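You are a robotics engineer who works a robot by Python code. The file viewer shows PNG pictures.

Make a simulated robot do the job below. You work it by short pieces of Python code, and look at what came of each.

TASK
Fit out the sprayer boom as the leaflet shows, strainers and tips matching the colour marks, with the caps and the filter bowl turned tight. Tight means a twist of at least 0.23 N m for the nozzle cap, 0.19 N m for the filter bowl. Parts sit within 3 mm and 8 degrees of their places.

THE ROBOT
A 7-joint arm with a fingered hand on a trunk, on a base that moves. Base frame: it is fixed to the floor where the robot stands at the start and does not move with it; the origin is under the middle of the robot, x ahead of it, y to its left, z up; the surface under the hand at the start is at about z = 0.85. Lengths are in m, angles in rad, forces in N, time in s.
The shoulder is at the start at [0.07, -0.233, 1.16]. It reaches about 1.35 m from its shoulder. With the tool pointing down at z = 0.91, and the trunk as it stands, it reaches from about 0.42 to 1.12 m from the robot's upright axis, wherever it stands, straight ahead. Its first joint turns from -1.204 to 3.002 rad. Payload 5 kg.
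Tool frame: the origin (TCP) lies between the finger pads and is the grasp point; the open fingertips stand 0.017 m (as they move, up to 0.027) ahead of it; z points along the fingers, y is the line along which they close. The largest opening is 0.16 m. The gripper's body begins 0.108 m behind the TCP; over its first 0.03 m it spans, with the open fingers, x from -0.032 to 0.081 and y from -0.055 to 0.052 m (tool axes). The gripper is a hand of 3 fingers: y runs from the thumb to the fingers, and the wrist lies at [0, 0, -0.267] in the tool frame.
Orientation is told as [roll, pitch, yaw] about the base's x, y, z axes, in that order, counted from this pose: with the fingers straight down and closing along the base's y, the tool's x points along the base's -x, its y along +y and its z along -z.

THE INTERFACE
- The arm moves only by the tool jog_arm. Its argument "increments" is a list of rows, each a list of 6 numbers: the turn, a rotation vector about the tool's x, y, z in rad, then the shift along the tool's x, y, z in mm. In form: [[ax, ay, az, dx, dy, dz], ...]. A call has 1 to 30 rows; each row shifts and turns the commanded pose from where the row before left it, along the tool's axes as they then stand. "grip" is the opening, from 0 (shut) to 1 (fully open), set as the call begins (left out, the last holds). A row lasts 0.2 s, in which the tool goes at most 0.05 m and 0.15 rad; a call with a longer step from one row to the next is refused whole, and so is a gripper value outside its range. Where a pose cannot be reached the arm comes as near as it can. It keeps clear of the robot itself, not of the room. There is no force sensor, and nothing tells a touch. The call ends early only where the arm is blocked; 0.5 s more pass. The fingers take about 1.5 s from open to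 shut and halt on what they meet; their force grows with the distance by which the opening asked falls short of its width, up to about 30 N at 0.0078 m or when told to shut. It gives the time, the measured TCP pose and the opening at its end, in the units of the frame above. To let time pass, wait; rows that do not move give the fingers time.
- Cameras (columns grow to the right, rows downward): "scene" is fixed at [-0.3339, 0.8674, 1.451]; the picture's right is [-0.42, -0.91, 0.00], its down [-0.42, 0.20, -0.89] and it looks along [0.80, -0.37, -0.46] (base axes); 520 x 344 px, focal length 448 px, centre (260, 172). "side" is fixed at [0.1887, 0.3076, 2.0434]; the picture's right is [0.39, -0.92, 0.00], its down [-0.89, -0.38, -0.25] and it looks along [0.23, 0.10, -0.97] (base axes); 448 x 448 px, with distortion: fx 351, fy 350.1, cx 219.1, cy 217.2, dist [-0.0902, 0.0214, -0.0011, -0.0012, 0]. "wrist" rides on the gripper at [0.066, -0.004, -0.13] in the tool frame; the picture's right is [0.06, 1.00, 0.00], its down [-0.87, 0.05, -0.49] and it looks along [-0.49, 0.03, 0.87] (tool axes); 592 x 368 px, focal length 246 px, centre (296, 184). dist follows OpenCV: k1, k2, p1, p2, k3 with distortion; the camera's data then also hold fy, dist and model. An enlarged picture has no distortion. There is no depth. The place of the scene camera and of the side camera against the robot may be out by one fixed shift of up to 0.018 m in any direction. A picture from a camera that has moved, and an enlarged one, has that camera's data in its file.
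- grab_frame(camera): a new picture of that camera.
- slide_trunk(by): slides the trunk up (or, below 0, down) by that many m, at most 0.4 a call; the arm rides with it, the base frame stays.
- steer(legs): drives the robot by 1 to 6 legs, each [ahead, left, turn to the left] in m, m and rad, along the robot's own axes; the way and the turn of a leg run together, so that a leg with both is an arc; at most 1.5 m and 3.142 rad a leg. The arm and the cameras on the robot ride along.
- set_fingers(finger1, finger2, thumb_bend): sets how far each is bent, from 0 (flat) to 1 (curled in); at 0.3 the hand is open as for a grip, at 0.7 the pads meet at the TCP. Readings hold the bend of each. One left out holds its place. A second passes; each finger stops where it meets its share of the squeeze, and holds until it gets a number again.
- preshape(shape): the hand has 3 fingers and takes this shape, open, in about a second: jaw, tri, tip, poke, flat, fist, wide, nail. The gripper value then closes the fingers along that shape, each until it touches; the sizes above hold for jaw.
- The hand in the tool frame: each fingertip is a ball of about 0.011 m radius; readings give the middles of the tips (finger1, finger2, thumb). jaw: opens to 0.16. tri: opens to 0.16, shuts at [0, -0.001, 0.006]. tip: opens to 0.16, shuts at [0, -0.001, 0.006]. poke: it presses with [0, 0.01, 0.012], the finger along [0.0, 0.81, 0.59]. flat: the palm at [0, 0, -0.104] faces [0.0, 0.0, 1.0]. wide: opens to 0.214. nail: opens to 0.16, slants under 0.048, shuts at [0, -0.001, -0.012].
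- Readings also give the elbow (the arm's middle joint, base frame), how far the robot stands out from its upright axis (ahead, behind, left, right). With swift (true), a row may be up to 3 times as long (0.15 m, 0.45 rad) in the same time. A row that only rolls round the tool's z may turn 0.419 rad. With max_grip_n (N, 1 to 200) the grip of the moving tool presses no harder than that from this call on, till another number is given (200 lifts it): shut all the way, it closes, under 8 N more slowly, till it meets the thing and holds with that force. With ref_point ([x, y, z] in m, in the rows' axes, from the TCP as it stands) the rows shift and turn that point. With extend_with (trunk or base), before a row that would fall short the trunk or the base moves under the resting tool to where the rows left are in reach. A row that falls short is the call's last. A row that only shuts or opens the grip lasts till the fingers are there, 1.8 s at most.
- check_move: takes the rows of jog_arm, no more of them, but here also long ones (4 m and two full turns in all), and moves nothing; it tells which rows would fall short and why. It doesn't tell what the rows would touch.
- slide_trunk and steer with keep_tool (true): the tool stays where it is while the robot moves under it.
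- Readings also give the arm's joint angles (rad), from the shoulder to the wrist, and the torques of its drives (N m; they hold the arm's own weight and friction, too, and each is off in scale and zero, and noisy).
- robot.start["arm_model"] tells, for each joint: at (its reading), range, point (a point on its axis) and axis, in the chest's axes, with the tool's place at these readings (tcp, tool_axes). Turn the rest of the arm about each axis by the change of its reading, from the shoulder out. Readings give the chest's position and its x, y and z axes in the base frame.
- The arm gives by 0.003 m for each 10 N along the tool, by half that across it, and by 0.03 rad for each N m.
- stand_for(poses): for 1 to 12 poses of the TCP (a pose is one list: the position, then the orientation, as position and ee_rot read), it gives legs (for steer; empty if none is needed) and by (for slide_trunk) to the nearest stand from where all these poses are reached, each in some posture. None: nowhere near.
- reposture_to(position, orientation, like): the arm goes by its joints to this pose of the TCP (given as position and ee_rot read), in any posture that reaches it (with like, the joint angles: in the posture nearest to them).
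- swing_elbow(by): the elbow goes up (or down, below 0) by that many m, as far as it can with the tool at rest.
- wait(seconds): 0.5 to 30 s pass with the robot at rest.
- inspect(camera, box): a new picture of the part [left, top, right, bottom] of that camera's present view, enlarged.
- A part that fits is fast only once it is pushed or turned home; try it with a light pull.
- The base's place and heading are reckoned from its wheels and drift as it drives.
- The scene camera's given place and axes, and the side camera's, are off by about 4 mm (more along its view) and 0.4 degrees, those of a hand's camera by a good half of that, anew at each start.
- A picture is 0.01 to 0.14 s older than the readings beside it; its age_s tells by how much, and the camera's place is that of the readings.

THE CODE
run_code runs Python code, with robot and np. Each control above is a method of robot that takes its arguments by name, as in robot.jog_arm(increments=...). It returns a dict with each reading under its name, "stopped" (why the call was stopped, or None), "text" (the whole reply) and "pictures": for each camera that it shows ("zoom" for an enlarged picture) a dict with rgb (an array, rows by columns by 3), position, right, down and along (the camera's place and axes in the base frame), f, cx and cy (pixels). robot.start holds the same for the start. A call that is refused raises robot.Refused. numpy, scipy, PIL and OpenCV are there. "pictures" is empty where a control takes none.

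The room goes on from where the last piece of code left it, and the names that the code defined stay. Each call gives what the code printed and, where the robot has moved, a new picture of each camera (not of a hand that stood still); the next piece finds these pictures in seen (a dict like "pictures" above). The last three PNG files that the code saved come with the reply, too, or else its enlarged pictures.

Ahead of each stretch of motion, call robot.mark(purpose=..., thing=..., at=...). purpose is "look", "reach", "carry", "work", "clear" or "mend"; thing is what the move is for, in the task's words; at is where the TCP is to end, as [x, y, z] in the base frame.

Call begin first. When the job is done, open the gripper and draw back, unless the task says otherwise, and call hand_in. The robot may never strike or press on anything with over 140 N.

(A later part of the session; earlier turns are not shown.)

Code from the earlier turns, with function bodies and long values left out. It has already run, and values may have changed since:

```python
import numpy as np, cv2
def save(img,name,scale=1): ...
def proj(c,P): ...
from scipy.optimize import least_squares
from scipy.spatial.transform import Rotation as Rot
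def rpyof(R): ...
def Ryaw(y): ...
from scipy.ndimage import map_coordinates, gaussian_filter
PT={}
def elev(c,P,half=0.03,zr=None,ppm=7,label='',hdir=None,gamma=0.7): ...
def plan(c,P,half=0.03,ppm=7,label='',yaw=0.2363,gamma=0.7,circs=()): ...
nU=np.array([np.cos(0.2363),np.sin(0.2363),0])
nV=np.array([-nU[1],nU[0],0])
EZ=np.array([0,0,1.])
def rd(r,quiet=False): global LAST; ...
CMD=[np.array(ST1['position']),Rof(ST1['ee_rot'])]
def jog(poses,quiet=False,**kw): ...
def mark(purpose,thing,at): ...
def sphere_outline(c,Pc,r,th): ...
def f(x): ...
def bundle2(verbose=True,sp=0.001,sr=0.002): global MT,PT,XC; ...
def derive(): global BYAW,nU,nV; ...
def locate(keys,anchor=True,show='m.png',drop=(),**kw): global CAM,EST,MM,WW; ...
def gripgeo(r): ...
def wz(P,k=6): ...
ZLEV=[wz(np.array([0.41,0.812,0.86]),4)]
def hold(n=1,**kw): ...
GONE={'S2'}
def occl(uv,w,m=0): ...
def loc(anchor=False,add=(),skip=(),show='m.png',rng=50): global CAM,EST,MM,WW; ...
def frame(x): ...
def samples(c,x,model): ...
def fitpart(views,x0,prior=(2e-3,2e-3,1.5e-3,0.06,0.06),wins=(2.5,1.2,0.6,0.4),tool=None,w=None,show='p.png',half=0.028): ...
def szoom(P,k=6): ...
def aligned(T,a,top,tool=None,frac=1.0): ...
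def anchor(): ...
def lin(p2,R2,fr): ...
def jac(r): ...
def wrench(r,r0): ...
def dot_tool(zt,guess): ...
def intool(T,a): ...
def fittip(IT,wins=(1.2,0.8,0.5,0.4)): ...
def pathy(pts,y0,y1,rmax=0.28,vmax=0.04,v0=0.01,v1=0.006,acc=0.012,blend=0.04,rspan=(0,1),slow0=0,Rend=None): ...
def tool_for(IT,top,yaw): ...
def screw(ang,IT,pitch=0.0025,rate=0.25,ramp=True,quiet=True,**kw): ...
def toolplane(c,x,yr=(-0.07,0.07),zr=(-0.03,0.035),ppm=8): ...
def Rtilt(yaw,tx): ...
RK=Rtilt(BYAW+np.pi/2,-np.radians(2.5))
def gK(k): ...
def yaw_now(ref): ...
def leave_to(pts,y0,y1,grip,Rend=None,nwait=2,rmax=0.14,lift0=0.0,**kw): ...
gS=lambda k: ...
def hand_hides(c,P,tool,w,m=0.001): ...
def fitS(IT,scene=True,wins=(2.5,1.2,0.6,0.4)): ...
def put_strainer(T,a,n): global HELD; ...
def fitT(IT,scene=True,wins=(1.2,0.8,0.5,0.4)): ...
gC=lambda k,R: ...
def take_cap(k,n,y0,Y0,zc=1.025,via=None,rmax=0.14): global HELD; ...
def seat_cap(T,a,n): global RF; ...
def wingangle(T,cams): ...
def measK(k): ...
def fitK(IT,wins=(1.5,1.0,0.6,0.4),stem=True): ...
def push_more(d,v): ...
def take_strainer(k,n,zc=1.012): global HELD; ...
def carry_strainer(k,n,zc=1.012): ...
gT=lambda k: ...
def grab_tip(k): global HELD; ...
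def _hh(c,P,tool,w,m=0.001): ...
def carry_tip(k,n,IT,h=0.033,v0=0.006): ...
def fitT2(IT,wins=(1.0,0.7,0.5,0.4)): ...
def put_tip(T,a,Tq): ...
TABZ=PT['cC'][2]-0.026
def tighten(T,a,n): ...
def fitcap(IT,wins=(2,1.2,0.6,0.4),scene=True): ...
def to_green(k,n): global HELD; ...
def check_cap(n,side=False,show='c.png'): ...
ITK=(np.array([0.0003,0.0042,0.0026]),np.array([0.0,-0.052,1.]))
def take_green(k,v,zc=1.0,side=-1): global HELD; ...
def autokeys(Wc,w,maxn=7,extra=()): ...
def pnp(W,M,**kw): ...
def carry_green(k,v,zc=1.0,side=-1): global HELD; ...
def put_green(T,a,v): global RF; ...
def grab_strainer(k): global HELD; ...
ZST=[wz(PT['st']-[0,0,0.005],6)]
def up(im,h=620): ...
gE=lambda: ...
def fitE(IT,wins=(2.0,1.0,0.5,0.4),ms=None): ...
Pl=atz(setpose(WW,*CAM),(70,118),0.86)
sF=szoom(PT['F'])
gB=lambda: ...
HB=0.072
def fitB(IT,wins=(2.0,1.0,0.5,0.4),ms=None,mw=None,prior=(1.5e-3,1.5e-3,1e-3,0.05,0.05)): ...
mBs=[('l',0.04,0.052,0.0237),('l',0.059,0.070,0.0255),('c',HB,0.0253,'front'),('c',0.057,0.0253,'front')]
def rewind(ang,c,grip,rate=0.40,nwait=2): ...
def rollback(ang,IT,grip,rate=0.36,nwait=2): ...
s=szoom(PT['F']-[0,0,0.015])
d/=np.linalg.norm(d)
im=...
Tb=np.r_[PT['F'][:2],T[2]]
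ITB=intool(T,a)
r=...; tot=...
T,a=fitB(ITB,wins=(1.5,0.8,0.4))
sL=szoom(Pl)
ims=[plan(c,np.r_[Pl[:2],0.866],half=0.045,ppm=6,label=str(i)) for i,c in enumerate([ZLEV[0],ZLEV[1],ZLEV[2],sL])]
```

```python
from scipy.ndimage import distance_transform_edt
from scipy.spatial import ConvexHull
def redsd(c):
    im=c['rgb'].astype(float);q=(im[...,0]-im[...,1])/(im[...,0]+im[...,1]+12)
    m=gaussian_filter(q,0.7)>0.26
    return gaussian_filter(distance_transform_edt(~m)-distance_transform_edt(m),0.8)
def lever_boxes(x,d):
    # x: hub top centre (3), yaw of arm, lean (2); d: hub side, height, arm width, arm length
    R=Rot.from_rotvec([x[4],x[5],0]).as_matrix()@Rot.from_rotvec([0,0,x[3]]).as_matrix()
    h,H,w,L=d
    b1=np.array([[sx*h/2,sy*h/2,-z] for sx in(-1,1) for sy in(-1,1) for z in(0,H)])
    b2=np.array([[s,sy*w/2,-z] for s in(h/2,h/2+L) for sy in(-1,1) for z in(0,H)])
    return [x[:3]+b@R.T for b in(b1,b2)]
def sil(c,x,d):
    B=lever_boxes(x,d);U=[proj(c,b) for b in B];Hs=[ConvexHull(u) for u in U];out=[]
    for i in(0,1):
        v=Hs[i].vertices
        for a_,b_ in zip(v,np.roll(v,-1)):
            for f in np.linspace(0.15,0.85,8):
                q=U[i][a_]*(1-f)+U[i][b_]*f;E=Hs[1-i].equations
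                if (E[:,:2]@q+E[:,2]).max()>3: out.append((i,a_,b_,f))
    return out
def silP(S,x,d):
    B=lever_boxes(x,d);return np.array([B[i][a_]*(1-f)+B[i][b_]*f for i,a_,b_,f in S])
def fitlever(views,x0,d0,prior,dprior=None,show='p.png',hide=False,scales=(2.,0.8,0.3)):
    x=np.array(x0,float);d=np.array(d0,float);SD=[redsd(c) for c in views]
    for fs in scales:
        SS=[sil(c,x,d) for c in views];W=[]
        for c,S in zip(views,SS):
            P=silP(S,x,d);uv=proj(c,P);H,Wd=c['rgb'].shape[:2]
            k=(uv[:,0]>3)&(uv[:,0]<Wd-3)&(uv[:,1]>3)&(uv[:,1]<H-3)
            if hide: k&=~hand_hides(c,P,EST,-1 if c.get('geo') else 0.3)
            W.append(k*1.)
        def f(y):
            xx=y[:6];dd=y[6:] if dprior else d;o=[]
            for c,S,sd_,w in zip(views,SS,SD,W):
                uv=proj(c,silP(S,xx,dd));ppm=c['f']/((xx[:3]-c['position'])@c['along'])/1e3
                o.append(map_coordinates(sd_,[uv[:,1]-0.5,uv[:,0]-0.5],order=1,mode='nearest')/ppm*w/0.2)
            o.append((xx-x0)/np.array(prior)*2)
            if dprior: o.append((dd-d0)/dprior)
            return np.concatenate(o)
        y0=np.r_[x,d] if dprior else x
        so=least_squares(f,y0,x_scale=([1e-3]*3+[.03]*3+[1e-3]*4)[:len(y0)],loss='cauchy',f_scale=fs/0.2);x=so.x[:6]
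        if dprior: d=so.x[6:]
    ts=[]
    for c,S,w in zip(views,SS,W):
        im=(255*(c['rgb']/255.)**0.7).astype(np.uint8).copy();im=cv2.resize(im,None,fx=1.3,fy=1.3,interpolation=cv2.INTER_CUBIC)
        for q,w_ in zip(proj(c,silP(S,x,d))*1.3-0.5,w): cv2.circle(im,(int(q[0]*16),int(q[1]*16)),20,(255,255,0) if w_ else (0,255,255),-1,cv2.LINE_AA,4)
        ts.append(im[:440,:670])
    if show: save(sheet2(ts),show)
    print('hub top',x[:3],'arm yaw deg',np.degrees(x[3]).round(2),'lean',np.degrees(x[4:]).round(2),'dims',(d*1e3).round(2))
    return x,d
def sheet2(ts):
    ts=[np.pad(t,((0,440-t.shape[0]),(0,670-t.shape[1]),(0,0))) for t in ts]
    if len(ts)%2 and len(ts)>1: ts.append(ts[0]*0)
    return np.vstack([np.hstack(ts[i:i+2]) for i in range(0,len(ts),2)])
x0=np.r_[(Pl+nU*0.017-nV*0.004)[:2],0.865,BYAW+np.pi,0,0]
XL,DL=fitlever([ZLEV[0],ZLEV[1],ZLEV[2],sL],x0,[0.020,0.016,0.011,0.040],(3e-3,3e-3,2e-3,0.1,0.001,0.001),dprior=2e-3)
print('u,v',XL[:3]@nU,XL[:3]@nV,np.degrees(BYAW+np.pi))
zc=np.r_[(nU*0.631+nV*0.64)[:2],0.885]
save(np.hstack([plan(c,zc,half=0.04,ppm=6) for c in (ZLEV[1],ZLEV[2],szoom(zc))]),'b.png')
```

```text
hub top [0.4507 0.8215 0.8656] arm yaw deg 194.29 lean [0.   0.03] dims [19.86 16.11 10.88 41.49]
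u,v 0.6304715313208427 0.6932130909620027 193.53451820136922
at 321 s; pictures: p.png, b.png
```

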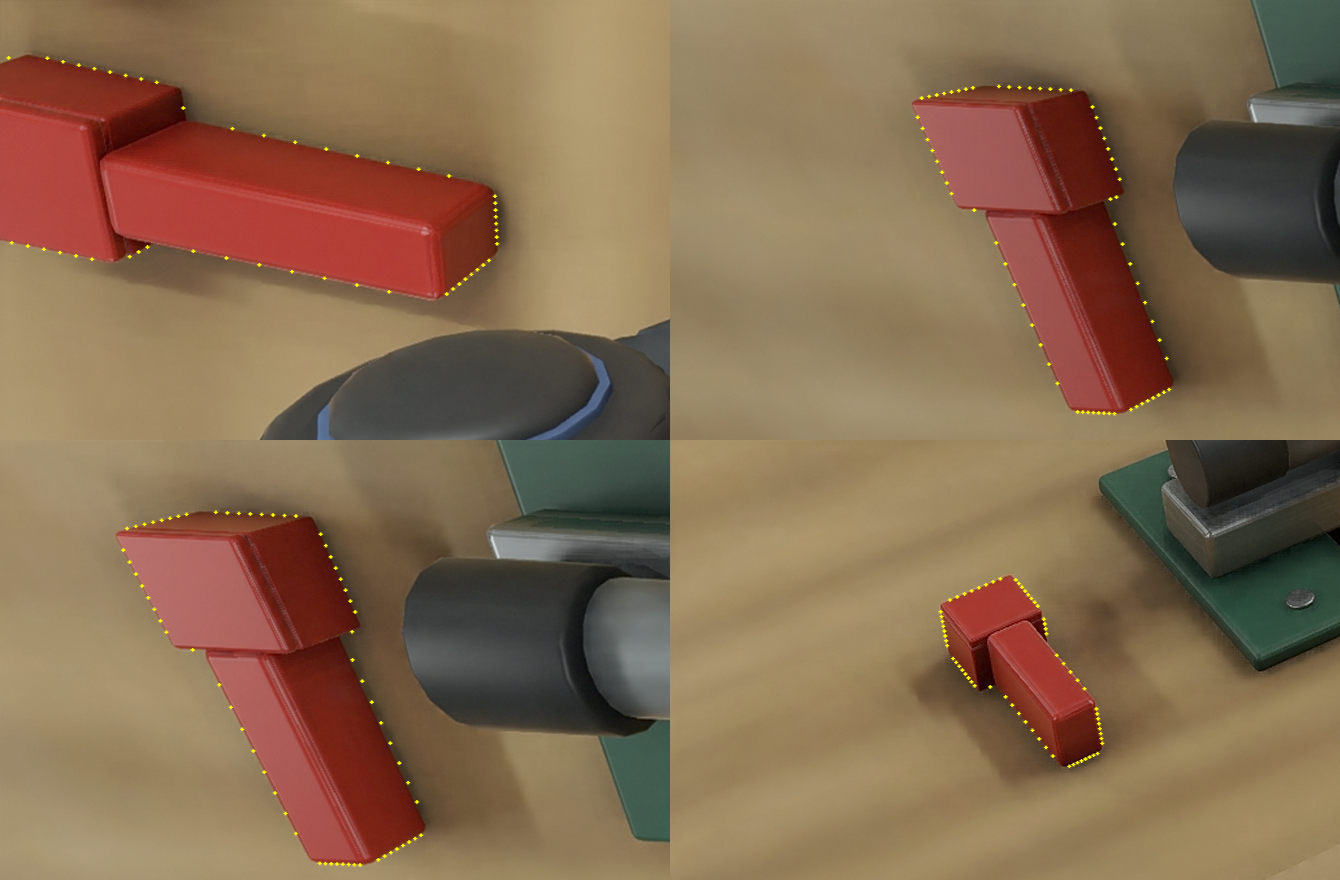

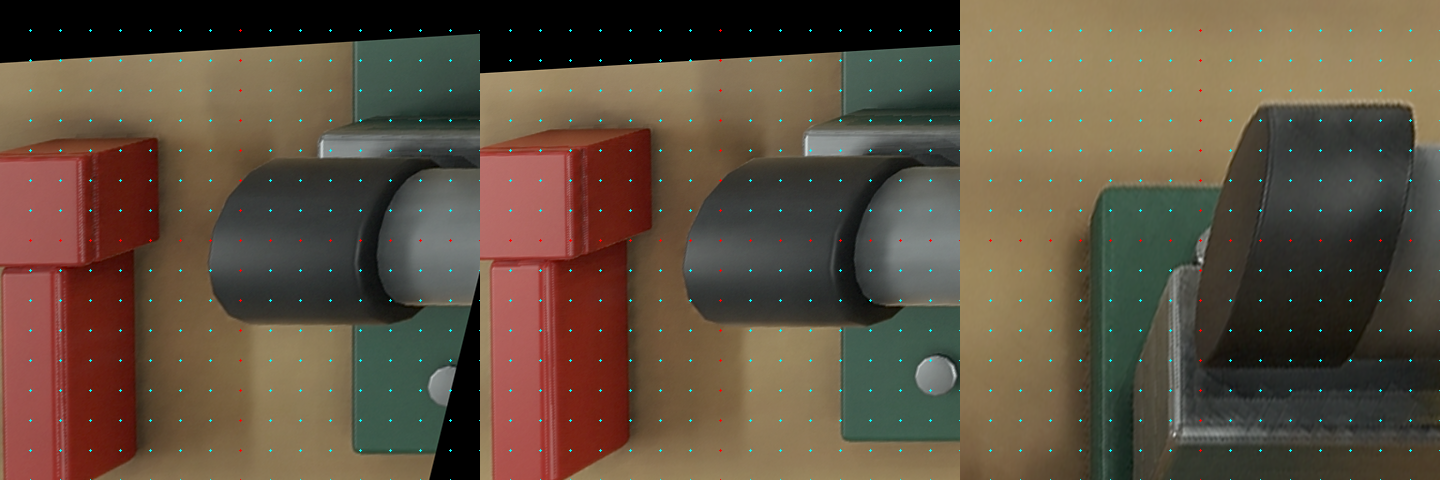

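```python
print(RK, rpyof(RK), ITK)
```

```text
[[ 0.234  -0.9713 -0.0424]
 [-0.9722 -0.2338 -0.0102]
 [ 0.      0.0436 -0.999 ]] [0.0436 0.     1.807 ] (array([0.0003, 0.0042, 0.0026]), array([ 0.   , -0.052,  1.   ]))
at 321 s; pictures: none, as the robot has not moved
```

```python
DT=Ryaw(BYAW+np.pi/2).T@RK
def gL():
    y=XL[3]-np.pi;R=Ryaw(y)@DT
    return XL[:3]-R@np.array([-0.0335,0.0003,0.0037]),R,y
g,RL,yL=gL();p=CMD[0].copy();print(g,yL,(g[2]-TABZ)*1e3)
mark('reach','red lever',g)
r=leave_to([np.r_[p[:2],1.035],np.r_[g[:2],1.025],g+[0,0,0.035]],yaw_now(1.2),yL,0.36,Rend=RL,blend=[0.025,0.05],nwait=2,vmax=0.045,rspan=(0.2,0.8))
HELD=False;loc(rng=40)
sB2=szoom(PT['F']+[0,0,0.02],5)
Tb,ab=fitpart([(sB2,mBs+[('c',0,0.017,'all'),('l',0.012,0.04,0.0237)])],np.r_[PT['F']+[0,0,HB-0.0135],0,0],prior=(.2e-3,.2e-3,2e-3,0.02,0.02),wins=(1.5,0.8,0.4),half=0.05,w=0.3,show='b.png');print('bowl bottom-F',(Tb+HB*ab-PT['F'])*1e3)
zl=wz(XL[:3]-nU*0.02,3.5);zl['geo']=True
X2,_=fitlever([zl,szoom(XL[:3]-nU*0.02)],XL,DL,(3e-3,3e-3,2e-3,0.1,0.001,0.001),hide=True)
print((X2-XL)*1e3,'hub in tool',EST[1].T@(X2[:3]-EST[0])*1e3)
```

```text
[0.4184 0.8128 0.8693] 0.24932598622805546 20.464904939297757
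t 326.2 pos [0.4176, 0.8121, 0.9025] rot [0.036, -0.001, 0.246] w 0.0562 stopped None
   err [-0.8 -0.7 -1.8] [-7.2 -2.8 -3.3] q [1.983, -0.218, -1.862, 1.452, -1.196, 0.433, 1.719] tau [45.9, 10.77, 18.75, -5.6, 0.03, -0.02, 0.01]
   tips [[0.0155, 0.0401, 0.0065], [-0.015, 0.0391, 0.007], [-0.0002, -0.0399, 0.0054]] [0.55, 0.56, 0.56] chest [-0.1266, 0.3037, 1.1619]
tool [0.4186 0.8128 0.9018] [0.0369 0.0008 0.2483] res 0.0 ['b1'] 
  est-cmd [ 0.18 -0.01 -2.44] [-6.7 -0.9 -1. ]  est-given [-0.64 -0.48 -0.17] [-0.2  0.3 -0.2]
part top [0.5063 0.5931 0.9736] lean deg [-0.57  0.11] | in tool [ -31.02 -231.68  -80.42] [ 0.48 -1.86]
bowl bottom-F [ -0.7226   0.1375 -13.1859]
hub top [0.4507 0.8213 0.8649] arm yaw deg 194.38 lean [0.01 0.04] dims [19.86 16.11 10.88 41.49]
[ 0.0032 -0.2214 -0.6515  1.716   0.0758  0.1518] hub in tool [-33.3018  -1.0222  36.8612]
at 326 s; pictures: scene, wrist, side, m.png, b.png, p.png
```

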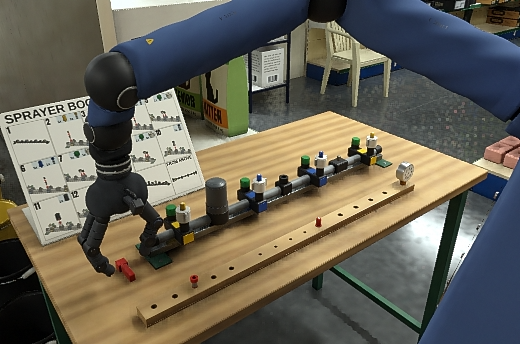

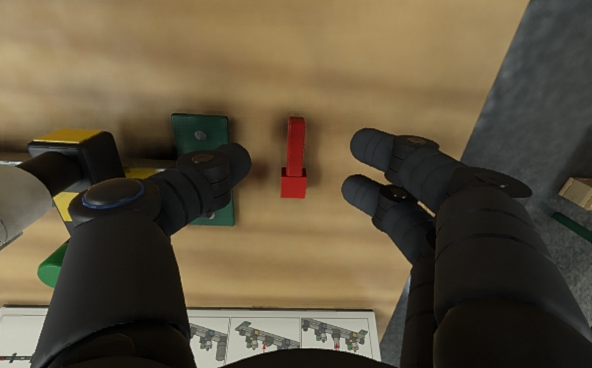

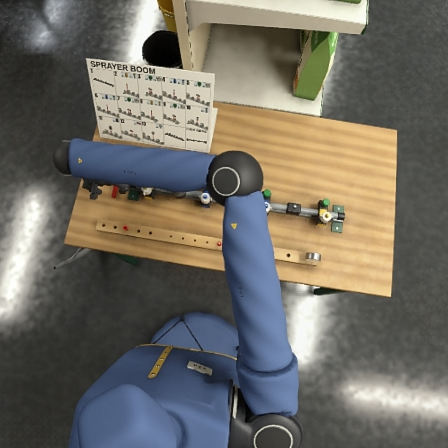

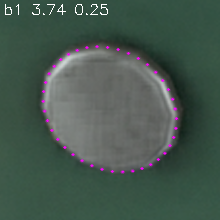

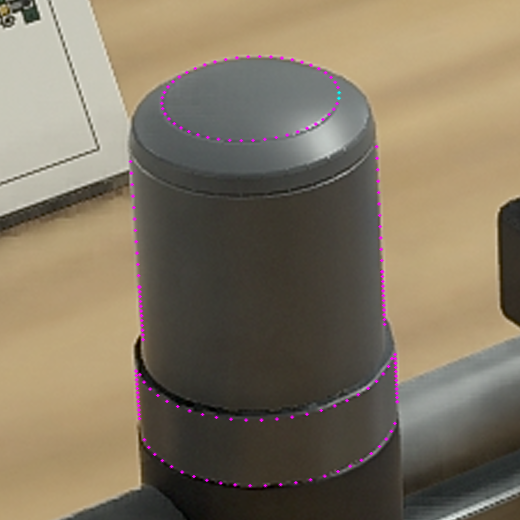

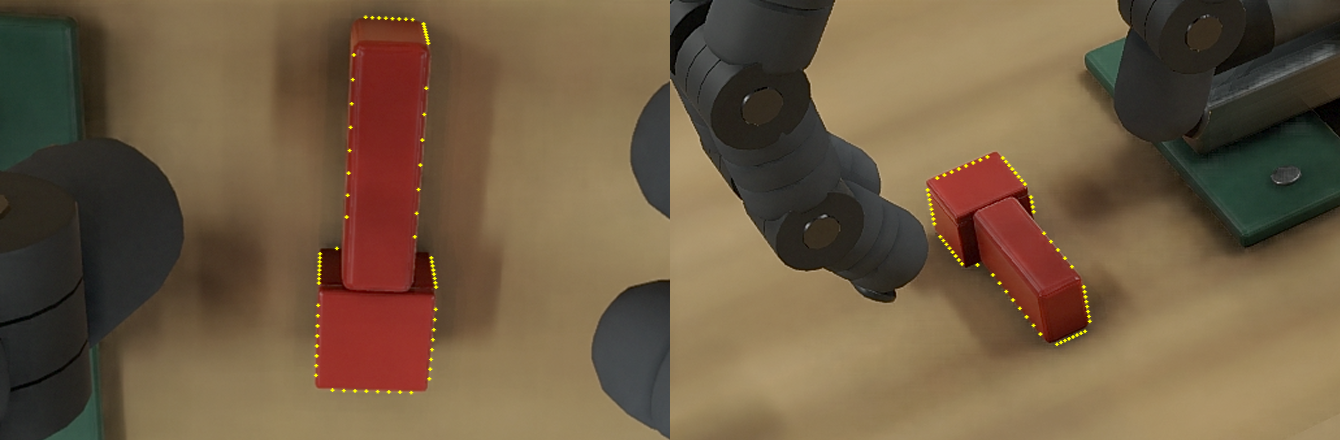

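```python
XL=X2.copy();g,RL,yL=gL();g[2]=TABZ+0.0201;anchor();r0=LAST
r=jog(lin(g,RL,[(0.4,0.03),(0.8,0.15),(1,0.4),(1,0.68),(1,0.88),(1,0.97),(1,1)]),grip=0.15);print('F',wrench(r,r0))
loc(rng=40,show=None)
def seeL(X,prior=(3e-3,3e-3,2e-3,0.1,0.001,0.001),scene=True,**kw):
    c=X[:3]+0.018*np.array([np.cos(X[3]),np.sin(X[3]),0])-[0,0,0.006]
    zl=wz(c,3.2);zl['geo']=True;s=szoom(c);s['geo']=True
    X2,_=fitlever([zl]+([s] if scene else []),X,DL,prior,hide=True,**kw)
    print('hub in tool',(EST[1].T@(X2[:3]-EST[0])*1e3).round(2));return X2
X2=seeL(XL);print('h',(EST[0][2]-TABZ)*1e3)
```

```text
t 327.8 pos [0.4169, 0.8122, 0.8705] rot [0.05, 0.002, 0.245] w 0.0239 stopped None
   err [-1.5 -0.3  1.6] [ 5.7  3.5 -6. ] q [1.953, -0.215, -1.888, 1.468, -1.155, 0.401, 1.735] tau [47.16, 10.08, 18.82, -5.0, -0.03, -0.02, 0.05]
   tips [[0.0153, 0.0222, 0.0062], [-0.0146, 0.0232, 0.0071], [-0.0002, -0.0242, 0.0045]] [0.64, 0.64, 0.64] chest [-0.1248, 0.3042, 1.1584]
F [-0.1937  0.186   0.3636]
tool [0.4176 0.8125 0.8703] [0.0503 0.0013 0.2483] res 0.0 ['b1'] 
  est-cmd [-0.75 -0.03  1.45] [ 6.2  2.9 -2.7]  est-given [ 0.08  0.62 -0.12] [ 0.2 -0.   0.1]
hub top [0.4501 0.8215 0.8661] arm yaw deg 194.38 lean [-0.    0.05] dims [19.86 16.11 10.88 41.49]
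hub in tool [-33.69   0.56   4.19]
h 21.54678789437048
at 328 s; pictures: scene, wrist, side, p.png
```

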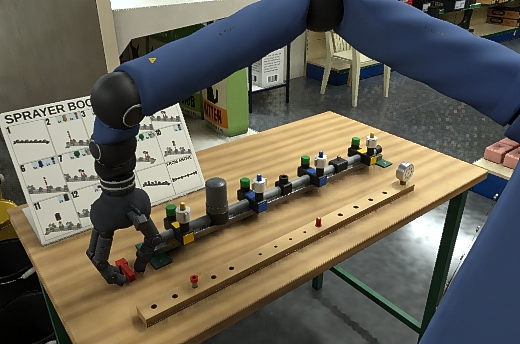

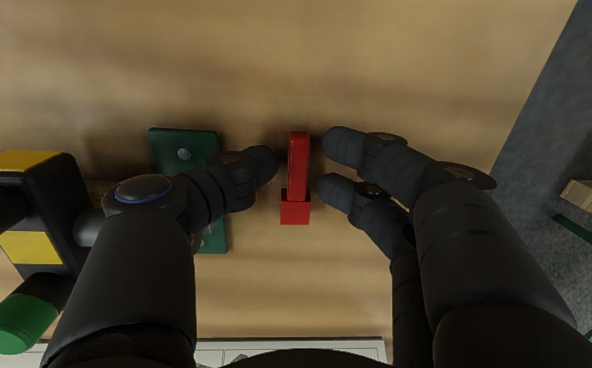

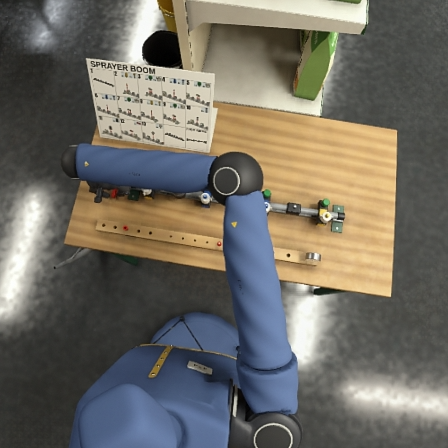

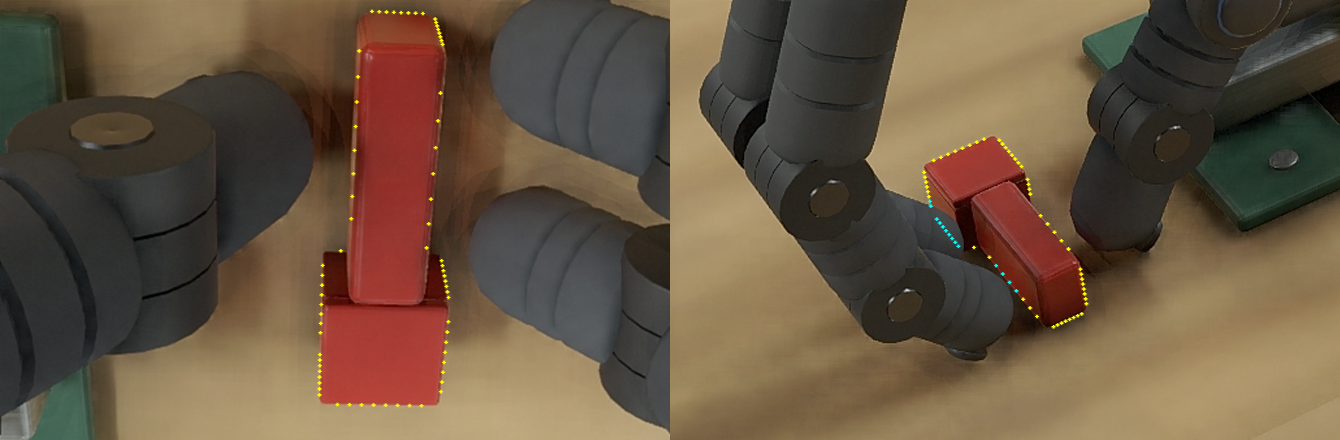

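```python
r0=LAST
r=jog([(CMD[0]-[0,0,0.0009],CMD[1])],True);print('F',wrench(r,r0))
loc(rng=40,show=None);X2=seeL(X2,show=None);print('h',(EST[0][2]-TABZ)*1e3)
r0=LAST;r=hold(1,grip=0,max_grip_n=15);HELD=True;print('F',wrench(r,r0))
loc(rng=40,show=None);X3=seeL(X2,prior=(2e-3,2e-3,1.5e-3,0.08,0.06,0.06))
```

```text
F [ 0.7536 -1.2802 -5.5938]
tool [0.4177 0.8127 0.8699] [0.0493 0.0011 0.2477] res 0.0 ['b1'] 
  est-cmd [-0.67  0.22  1.95] [ 5.2  2.5 -3.3]  est-given [ 0.08  0.64 -0.12] [ 0.2 -0.   0.1]
hub top [0.4501 0.8215 0.8662] arm yaw deg 194.4 lean [-0.01  0.06] dims [19.86 16.11 10.88 41.49]
hub in tool [-33.55   0.35   3.77]
h 21.14534645719479
t 329.7 pos [0.4176, 0.8124, 0.8683] rot [0.049, 0.002, 0.245] w 0.0097 stopped None
   err [-0.8 -0.1  0.3] [ 4.7  3.3 -6. ] q [1.951, -0.216, -1.89, 1.466, -1.155, 0.4, 1.735] tau [45.09, 8.5, 18.22, -4.62, 0.39, 0.03, 0.03]
   tips [[0.0147, 0.0131, 0.006], [-0.0153, 0.0133, 0.0061], [-0.0004, -0.0163, 0.0039]] [0.69, 0.69, 0.67] chest [-0.1249, 0.304, 1.1584]
F [-1.0623  0.073   2.3669]
tool [0.4187 0.8118 0.8678] [0.0497 0.0013 0.2487] res 0.0 ['b1'] 
  est-cmd [ 0.3  -0.77 -0.24] [ 5.5  2.7 -2.3]  est-given [ 0.33 -0.53  0.3 ] [-0.2 -0.2 -0.1]
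hub top [0.4511 0.8189 0.8652] arm yaw deg 193.23 lean [-0.81  1.42] dims [19.86 16.11 10.88 41.49]
hub in tool [-33.17  -1.18   2.52]
at 330 s; pictures: scene, wrist, side, p.png
```

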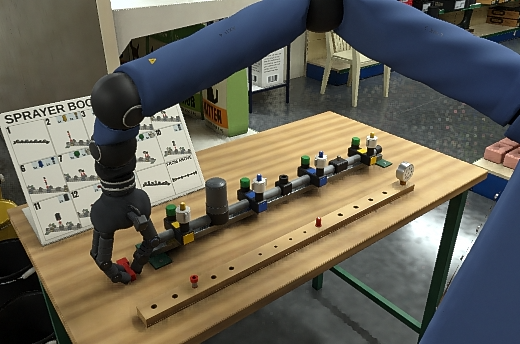

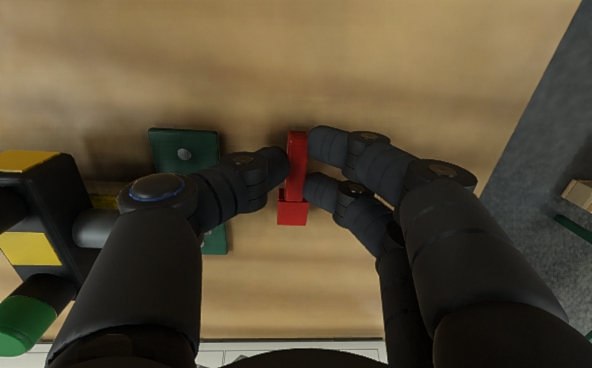

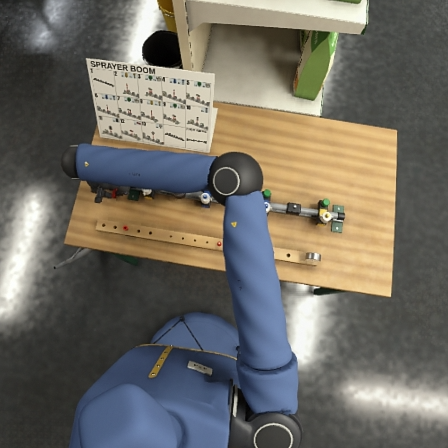

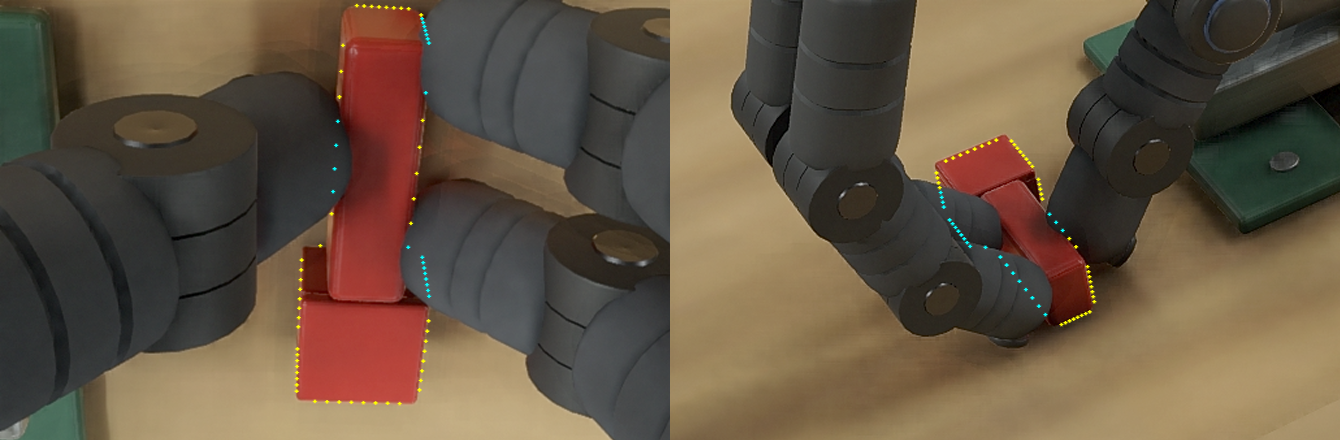

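```python
sS=szoom(PT['st'])
def sq(im,half,ppm,s=4.0):
    c=half*1e3*ppm
    cv2.rectangle(im,(int(c-s*ppm),int(c-s*ppm)),(int(c+s*ppm),int(c+s*ppm)),(255,0,255),1);return im
ims=[sq(plan(c,PT['st'],half=0.012,ppm=18,label=str(i)),0.012,18) for i,c in enumerate(ZST+[sS])]
ims.append(cv2.resize(elev(sS,PT['st'],half=0.012,zr=(0.896,0.920),ppm=18),(432,432)))
ims=[i_[:432,:432] for i_ in ims]
save(np.vstack([np.hstack(ims[:3]),np.hstack(ims[3:6])]),'a.png');print(len(ims))
```

```text
6
at 330 s; pictures: a.png
```

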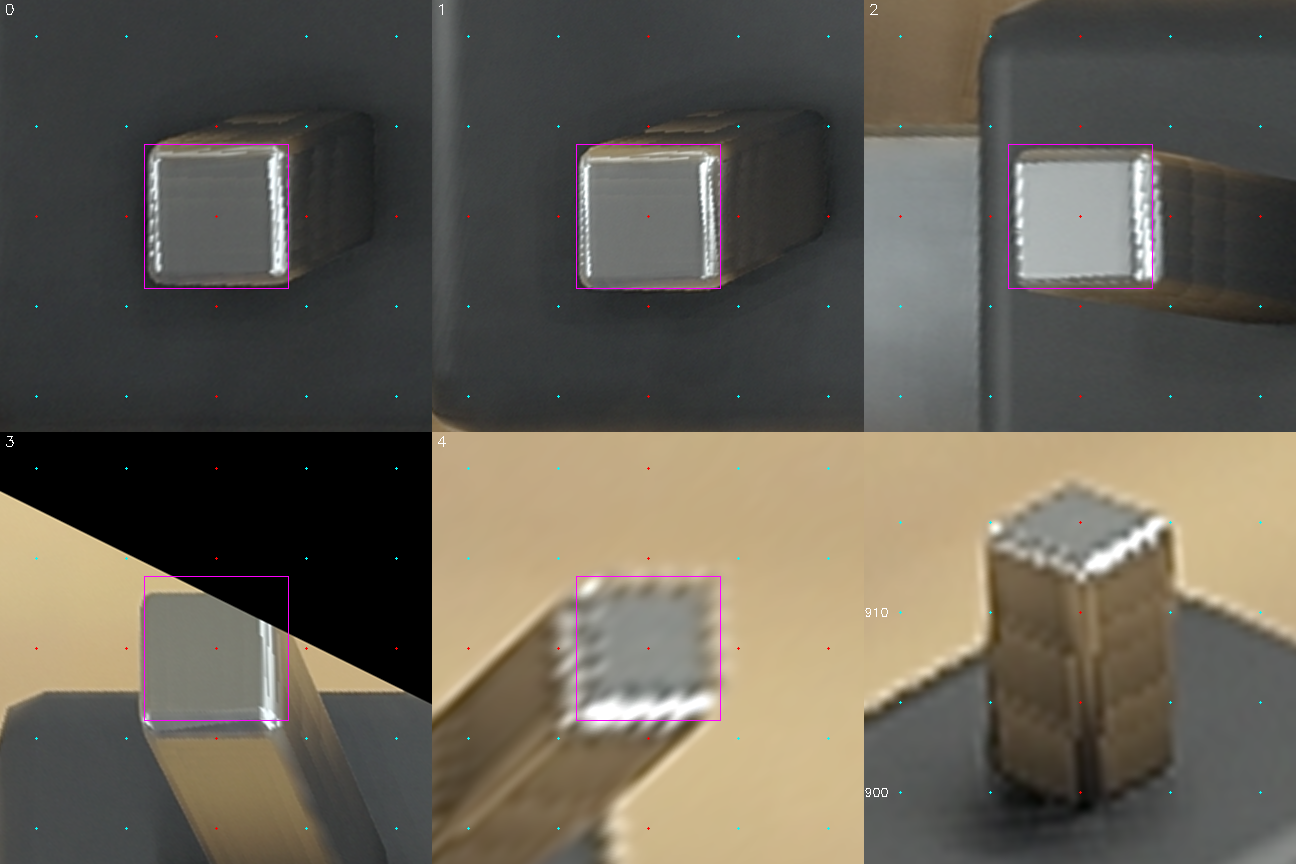

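```python
def Rlev(x): return Rot.from_rotvec([x[4],x[5],0]).as_matrix()@Rot.from_rotvec([0,0,x[3]]).as_matrix()
def lev_in(x): return EST[1].T@(x[:3]-EST[0]),EST[1].T@Rlev(x)
def lev_x(IL,tool=None):
    p,R=tool or EST;Rw=R@IL[1];z=Rw[:,2];rv=np.cross(EZ,z);Ry=Rot.from_rotvec(rv).as_matrix().T@Rw
    return np.r_[p+R@IL[0],np.arctan2(Ry[1,0],Ry[0,0]),rv[:2]]
def lev_tool(IL,top):
    R=Rot.from_rotvec([0,0,BYAW-np.pi/2]).as_matrix()@IL[1].T
    return top-R@IL[0],R
IL=lev_in(X3);anchor()
t,Rt=lev_tool(IL,PT['st']+[0,0,0.016+0.009]);p=CMD[0].copy();print(t,rpyof(Rt))
mark('carry','red lever',t)
r=leave_to([np.r_[p[:2],1.025],np.r_[t[:2],1.02],t],yaw_now(0.25),BYAW+np.pi/2,None,nwait=0,v0=0.008,blend=[0.06,0.045],rspan=(0.15,0.8),Rend=Rt,vmax=0.048)
loc(rng=40)
X4=seeL(lev_x(IL),prior=(2e-3,2e-3,1.5e-3,0.08,0.06,0.06))
def sock(X): 
    b=X[:3]+Rlev(X)@[0,0,-0.016]-PT['st'];print('socket-st (u,v,z)',(np.array([b@nU,b@nV,b[2]])*1e3).round(2),'yaw err deg',np.degrees((X[3]-BYAW+np.pi/2+np.pi)%(2*np.pi)-np.pi).round(2));return b
b=sock(X4)
```

```text
[0.6073 0.1719 0.9415] [ 0.0573 -0.0263  1.8248]
t 335.0 pos [0.6085, 0.1707, 0.9424] rot [0.062, -0.024, 1.828] w 0.0096 stopped None
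   err [ 1.2 -1.2  0.9] [-3.4  3.9  3.4] q [2.334, 0.777, -2.337, 1.995, -1.199, 0.456, -0.48] tau [37.85, -16.53, 18.42, -5.02, -0.19, 0.09, 0.11]
   tips [[0.0147, 0.0131, 0.006], [-0.0153, 0.0133, 0.0061], [-0.0004, -0.0163, 0.0039]] [0.69, 0.69, 0.67] chest [-0.1246, 0.2986, 1.1592]
tool [0.61   0.1722 0.9416] [ 0.0628 -0.0259  1.8271] res 0.02 ['G', 'HT4', 'HT3'] 
  est-cmd [2.67 0.39 0.06] [-1.7  5.2  2.5]  est-given [ 1.82 -0.28 -0.96] [ 0.6  2.1 -1.5]
hub top [0.6025 0.2051 0.9395] arm yaw deg -76.59 lean [-0.97  0.27] dims [19.86 16.11 10.88 41.49]
hub in tool [-33.65  -1.32   2.91]
socket-st (u,v,z) [2.56 0.01 8.66] yaw err deg -0.13
at 335 s; pictures: scene, wrist, side, m.png, p.png
```

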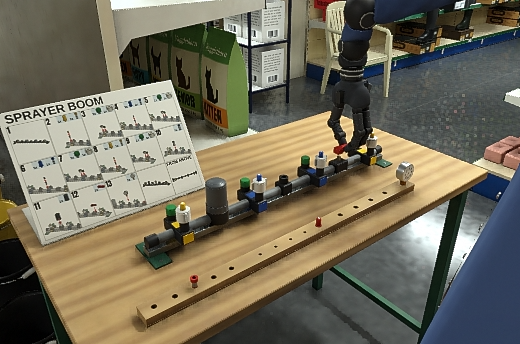

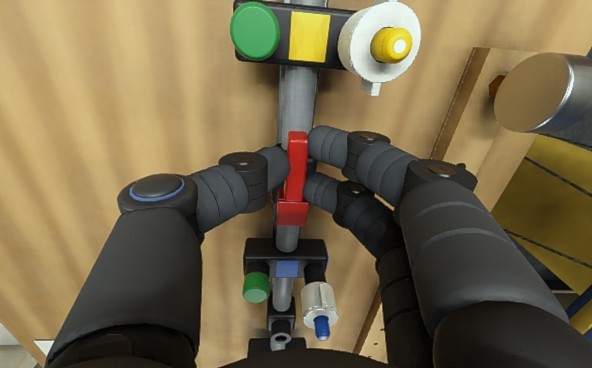

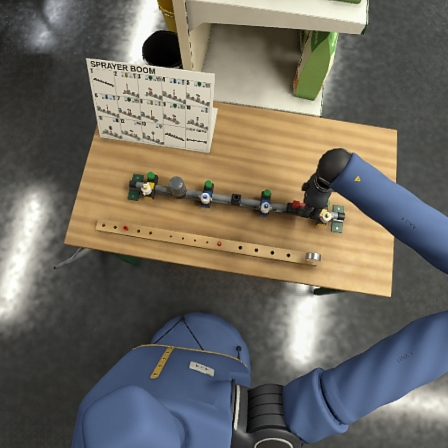

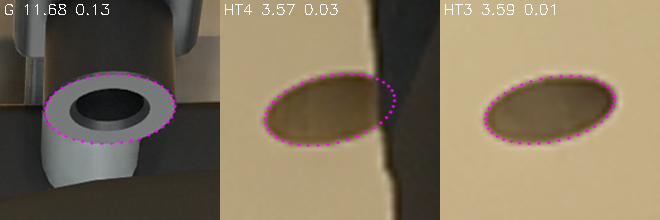

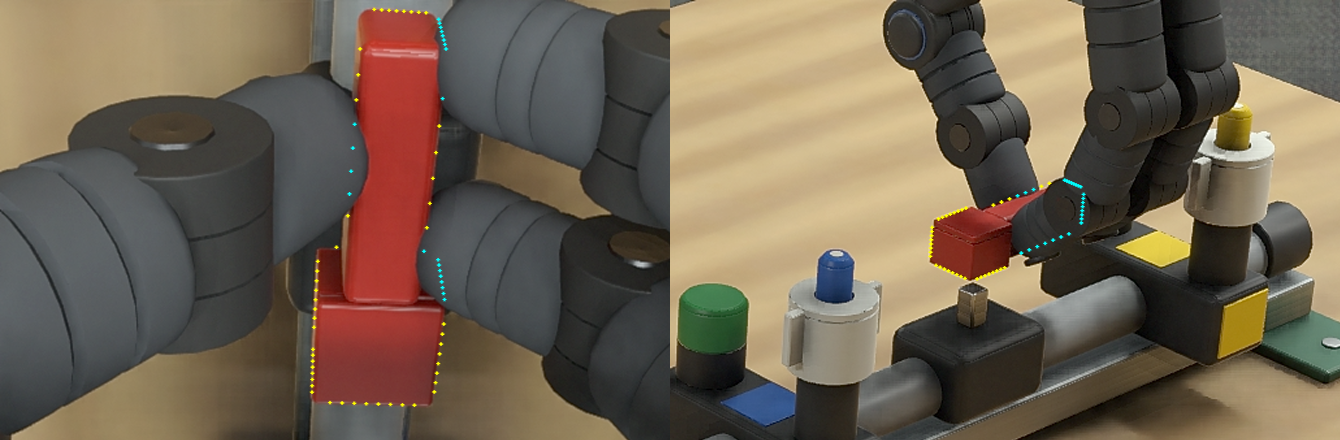

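```python
PT['cN4']=PT['N4']+[0,0,0.01415];PT['cN3']=PT['N3']+[0,0,0.0143];PT['cN2']=PT['N2']+[0,0,0.0143];GONE.add('HT4')
loc(add=['cN4','cN3'],rng=40)
X4=seeL(lev_x(lev_in(X4)),prior=(2e-3,2e-3,1.5e-3,0.08,0.06,0.06),show=None);b=sock(X4)
IL=lev_in(X4);anchor();RF=LAST
t,Rt=lev_tool(IL,PT['st']+[0,0,0.016+0.002])
Rt=CMD[1]@Rot.from_rotvec(0.6*Rot.from_matrix(CMD[1].T@Rt).as_rotvec()).as_matrix()
t=PT['st']+[0,0,0.002]-Rt@(IL[0]+IL[1]@[0,0,-0.016])
r=jog(lin(t,Rt,[(0.6,0.3),(0.95,0.75),(1,1)]),True);print('F',wrench(r,RF))
loc(add=['cN4','cN3'],rng=40,show=None)
X4=seeL(lev_x(IL),prior=(2e-3,2e-3,1.5e-3,0.08,0.06,0.06));b=sock(X4)
```

```text
tool [0.61   0.1726 0.9423] [ 0.0642 -0.0233  1.8275] res 0.19 ['G', 'HT3', 'cN4', 'cN3'] 
  est-cmd [2.72 0.7  0.74] [-4.6  5.8  2.9]  est-given [ 1.88  0.02 -0.28] [-2.4  2.8 -1.1]
hub top [0.6023 0.2055 0.9396] arm yaw deg -76.72 lean [-0.06  0.21] dims [19.86 16.11 10.88 41.49]
hub in tool [-33.78  -1.18   3.36]
socket-st (u,v,z) [2.58 0.66 8.81] yaw err deg -0.26
F [0.2526 0.0021 0.4545]
tool [0.6064 0.171  0.9362] [ 0.054  -0.0217  1.8282] res 0.0 ['cN4', 'cN3'] 
  est-cmd [-1.28 -0.27  0.74] [ 0.4 -8.  -2.2]  est-given [ 1.56 -0.37  0.96] [ 0.4 -0.2 -0.3]
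hub top [0.5989 0.2042 0.9333] arm yaw deg -76.64 lean [ 0.75 -0.  ] dims [19.86 16.11 10.88 41.49]
hub in tool [-33.94  -1.35   3.53]
socket-st (u,v,z) [-0.99  0.41  2.52] yaw err deg -0.18
at 337 s; pictures: scene, wrist, side, m.png, p.png
```

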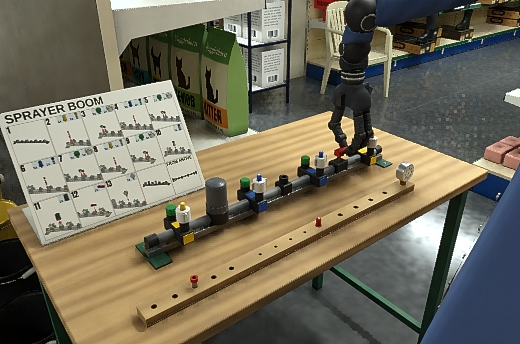

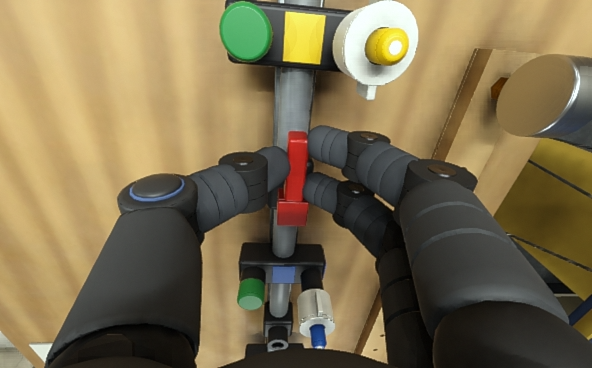

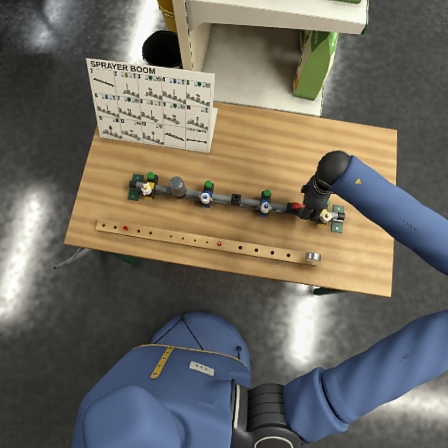

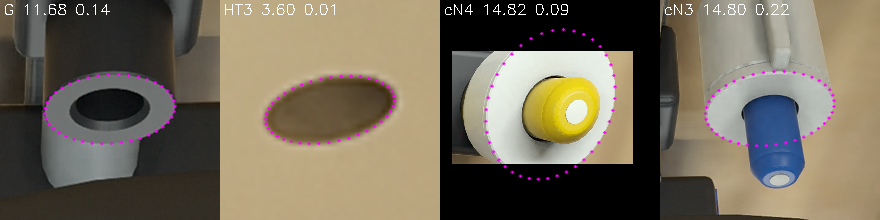

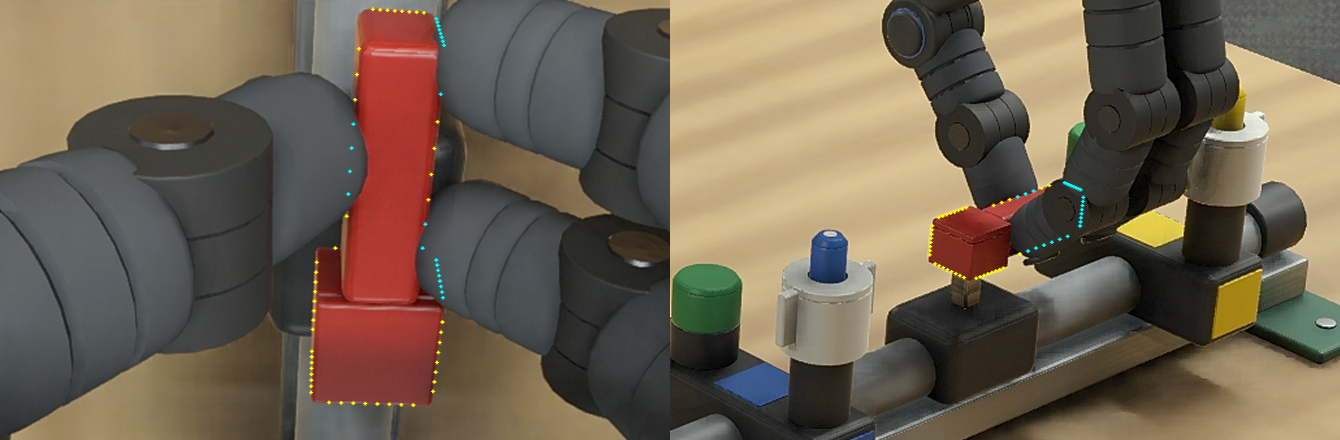

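```python
IL=lev_in(X4);anchor();RF=LAST
t=CMD[0]+nU*0.0008-nV*0.0003-[0,0,0.0045]
r=jog(lin(t,CMD[1],[(1,0.25),(1,0.6),(1,1)]),True);print('F',wrench(r,RF))
loc(add=['cN4','cN3'],rng=40,show=None)
X4=seeL(lev_x(IL),prior=(2e-3,2e-3,1.5e-3,0.08,0.06,0.06));b=sock(X4)
```

```text
F [ 0.6318  0.1781 -1.4913]
tool [0.6078 0.1716 0.9326] [ 0.0549 -0.0218  1.8285] res 0.01 ['cN4', 'cN3'] 
  est-cmd [0.49 0.62 0.92] [-0.1  0.9  0.2]  est-given [1.37 1.37 1.23] [1.3 0.  0.1]
hub top [0.6001 0.2045 0.9303] arm yaw deg -76.61 lean [ 0.27 -0.78] dims [19.86 16.11 10.88 41.49]
hub in tool [-33.77  -1.11   3.01]
socket-st (u,v,z) [ 0.4   0.23 -0.52] yaw err deg -0.15
at 337 s; pictures: scene, wrist, side, p.png
```

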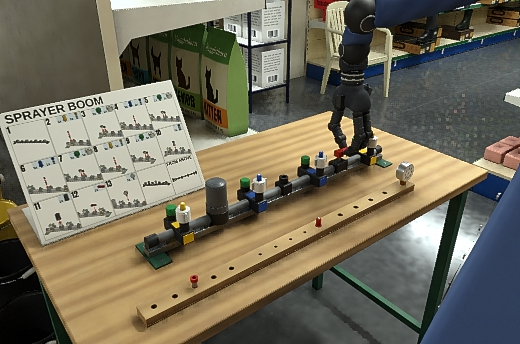

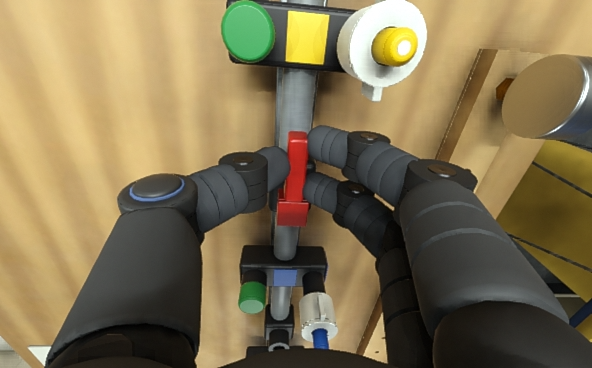

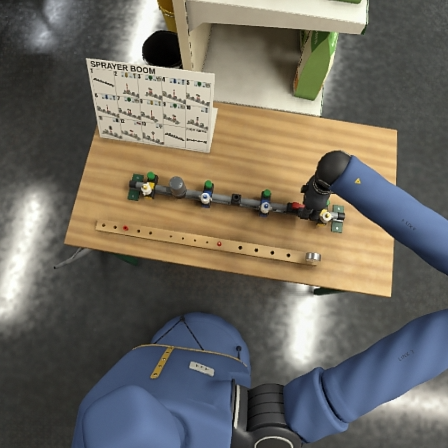

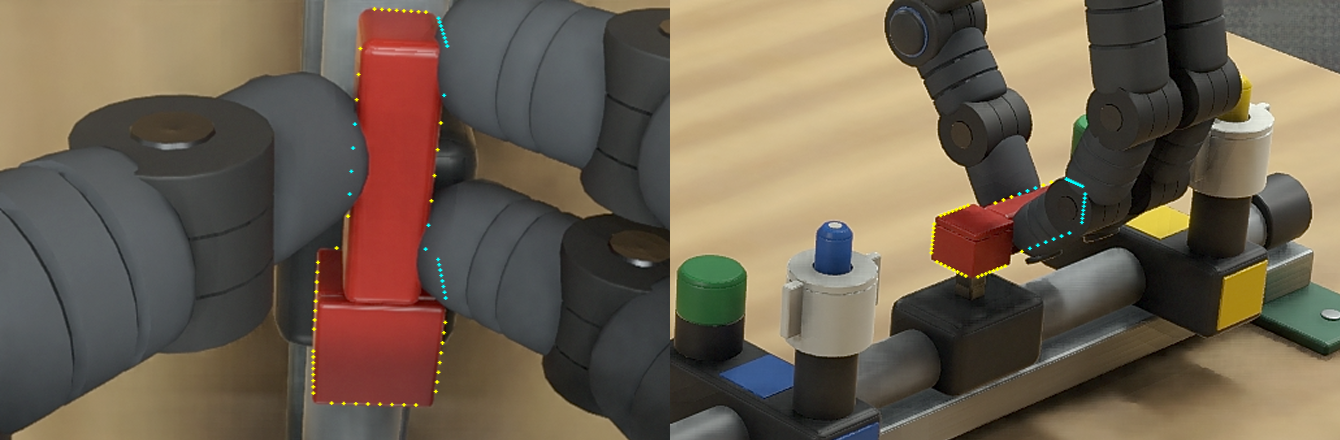

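```python
t=CMD[0]-nU*0.0005-nV*0.0003-[0,0,0.0022]
r=jog(lin(t,CMD[1],[(1,0.2),(1,1)]),True);print('F',wrench(r,RF))
loc(add=['cN4','cN3'],rng=40,show=None)
X4=seeL(lev_x(IL),prior=(2e-3,2e-3,1.5e-3,0.08,0.06,0.06));b=sock(X4)
```

```text
F [ 0.5797 -0.0937 -0.5115]
tool [0.607  0.1713 0.9303] [ 0.0542 -0.0218  1.8281] res 0.01 ['cN4', 'cN3'] 
  est-cmd [0.12 0.76 0.81] [ 0.1  0.2 -0.1]  est-given [2.98 0.73 0.7 ] [ 1.1 -0.3  0.6]
hub top [0.5994 0.2043 0.9278] arm yaw deg -76.86 lean [ 0.28 -0.94] dims [19.86 16.11 10.88 41.49]
hub in tool [-33.76  -1.27   3.18]
socket-st (u,v,z) [-0.22  0.14 -3.01] yaw err deg -0.4
at 338 s; pictures: scene, wrist, side, p.png
```

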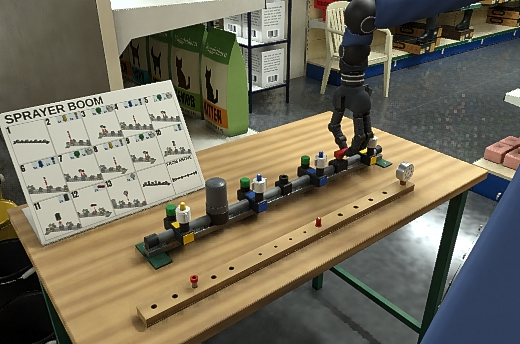

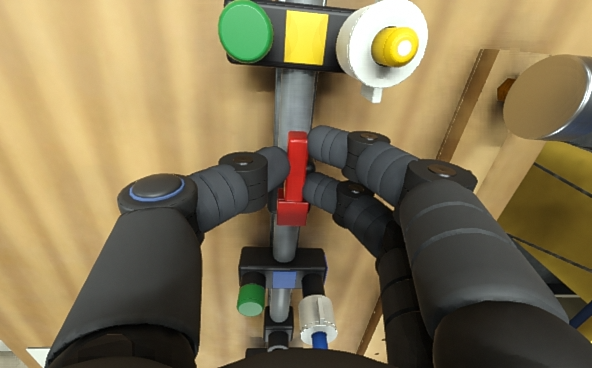

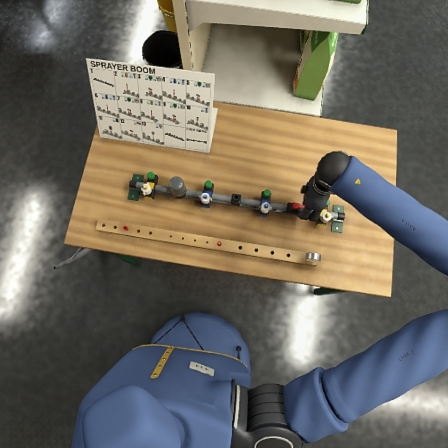

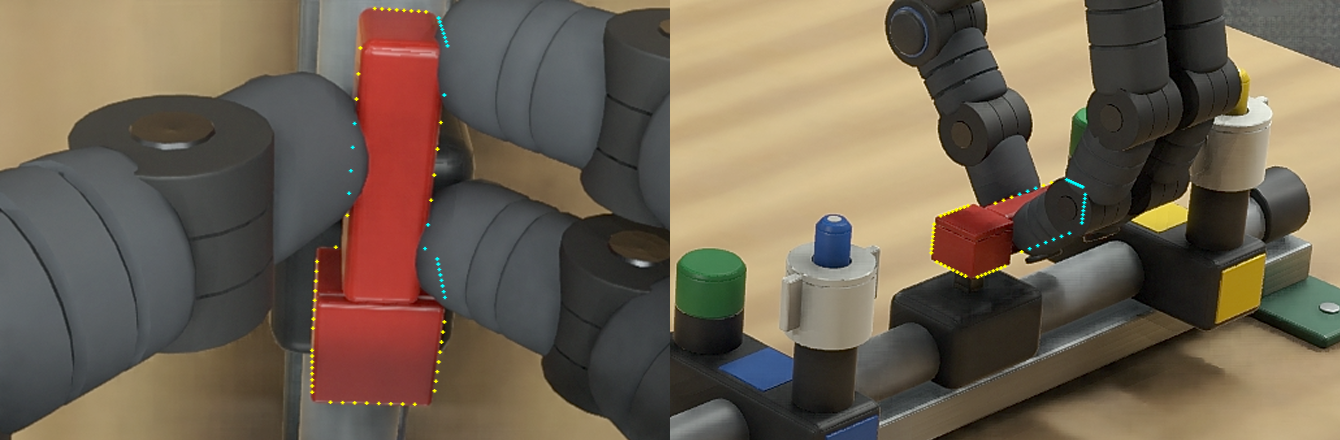

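```python
IL=lev_in(X4)
t=CMD[0]-[0,0,0.0105]
mark('work','red lever',t)
r=jog(lin(t,CMD[1],[(1,0.3),(1,0.62),(1,0.87),(1,1)]),True,max_grip_n=28);print('F',wrench(r,RF))
loc(add=['cN4','cN3'],rng=40,show=None)
X4=seeL(lev_x(IL),prior=(2e-3,2e-3,1.5e-3,0.08,0.06,0.06));b=sock(X4)
save(elev(szoom(PT['st']),PT['st'],half=0.03,zr=(0.885,0.935),ppm=11),'b.png')
```

```text
F [ 2.4368  0.0631 -1.4328]
tool [0.6072 0.1716 0.9211] [ 0.0536 -0.0214  1.8273] res 0.0 ['cN4', 'cN3'] 
  est-cmd [0.33 1.04 2.14] [-0.2 -0.5 -1. ]  est-given [0.55 1.12 1.17] [ 0.9  0.1 -0.2]
hub top [0.5992 0.2045 0.9185] arm yaw deg -76.92 lean [-0.03 -1.8 ] dims [19.86 16.11 10.88 41.49]
hub in tool [-33.81  -0.8    3.3 ]
socket-st (u,v,z) [ -0.18   0.26 -12.28] yaw err deg -0.45
at 339 s; pictures: scene, wrist, side, p.png, b.png
```

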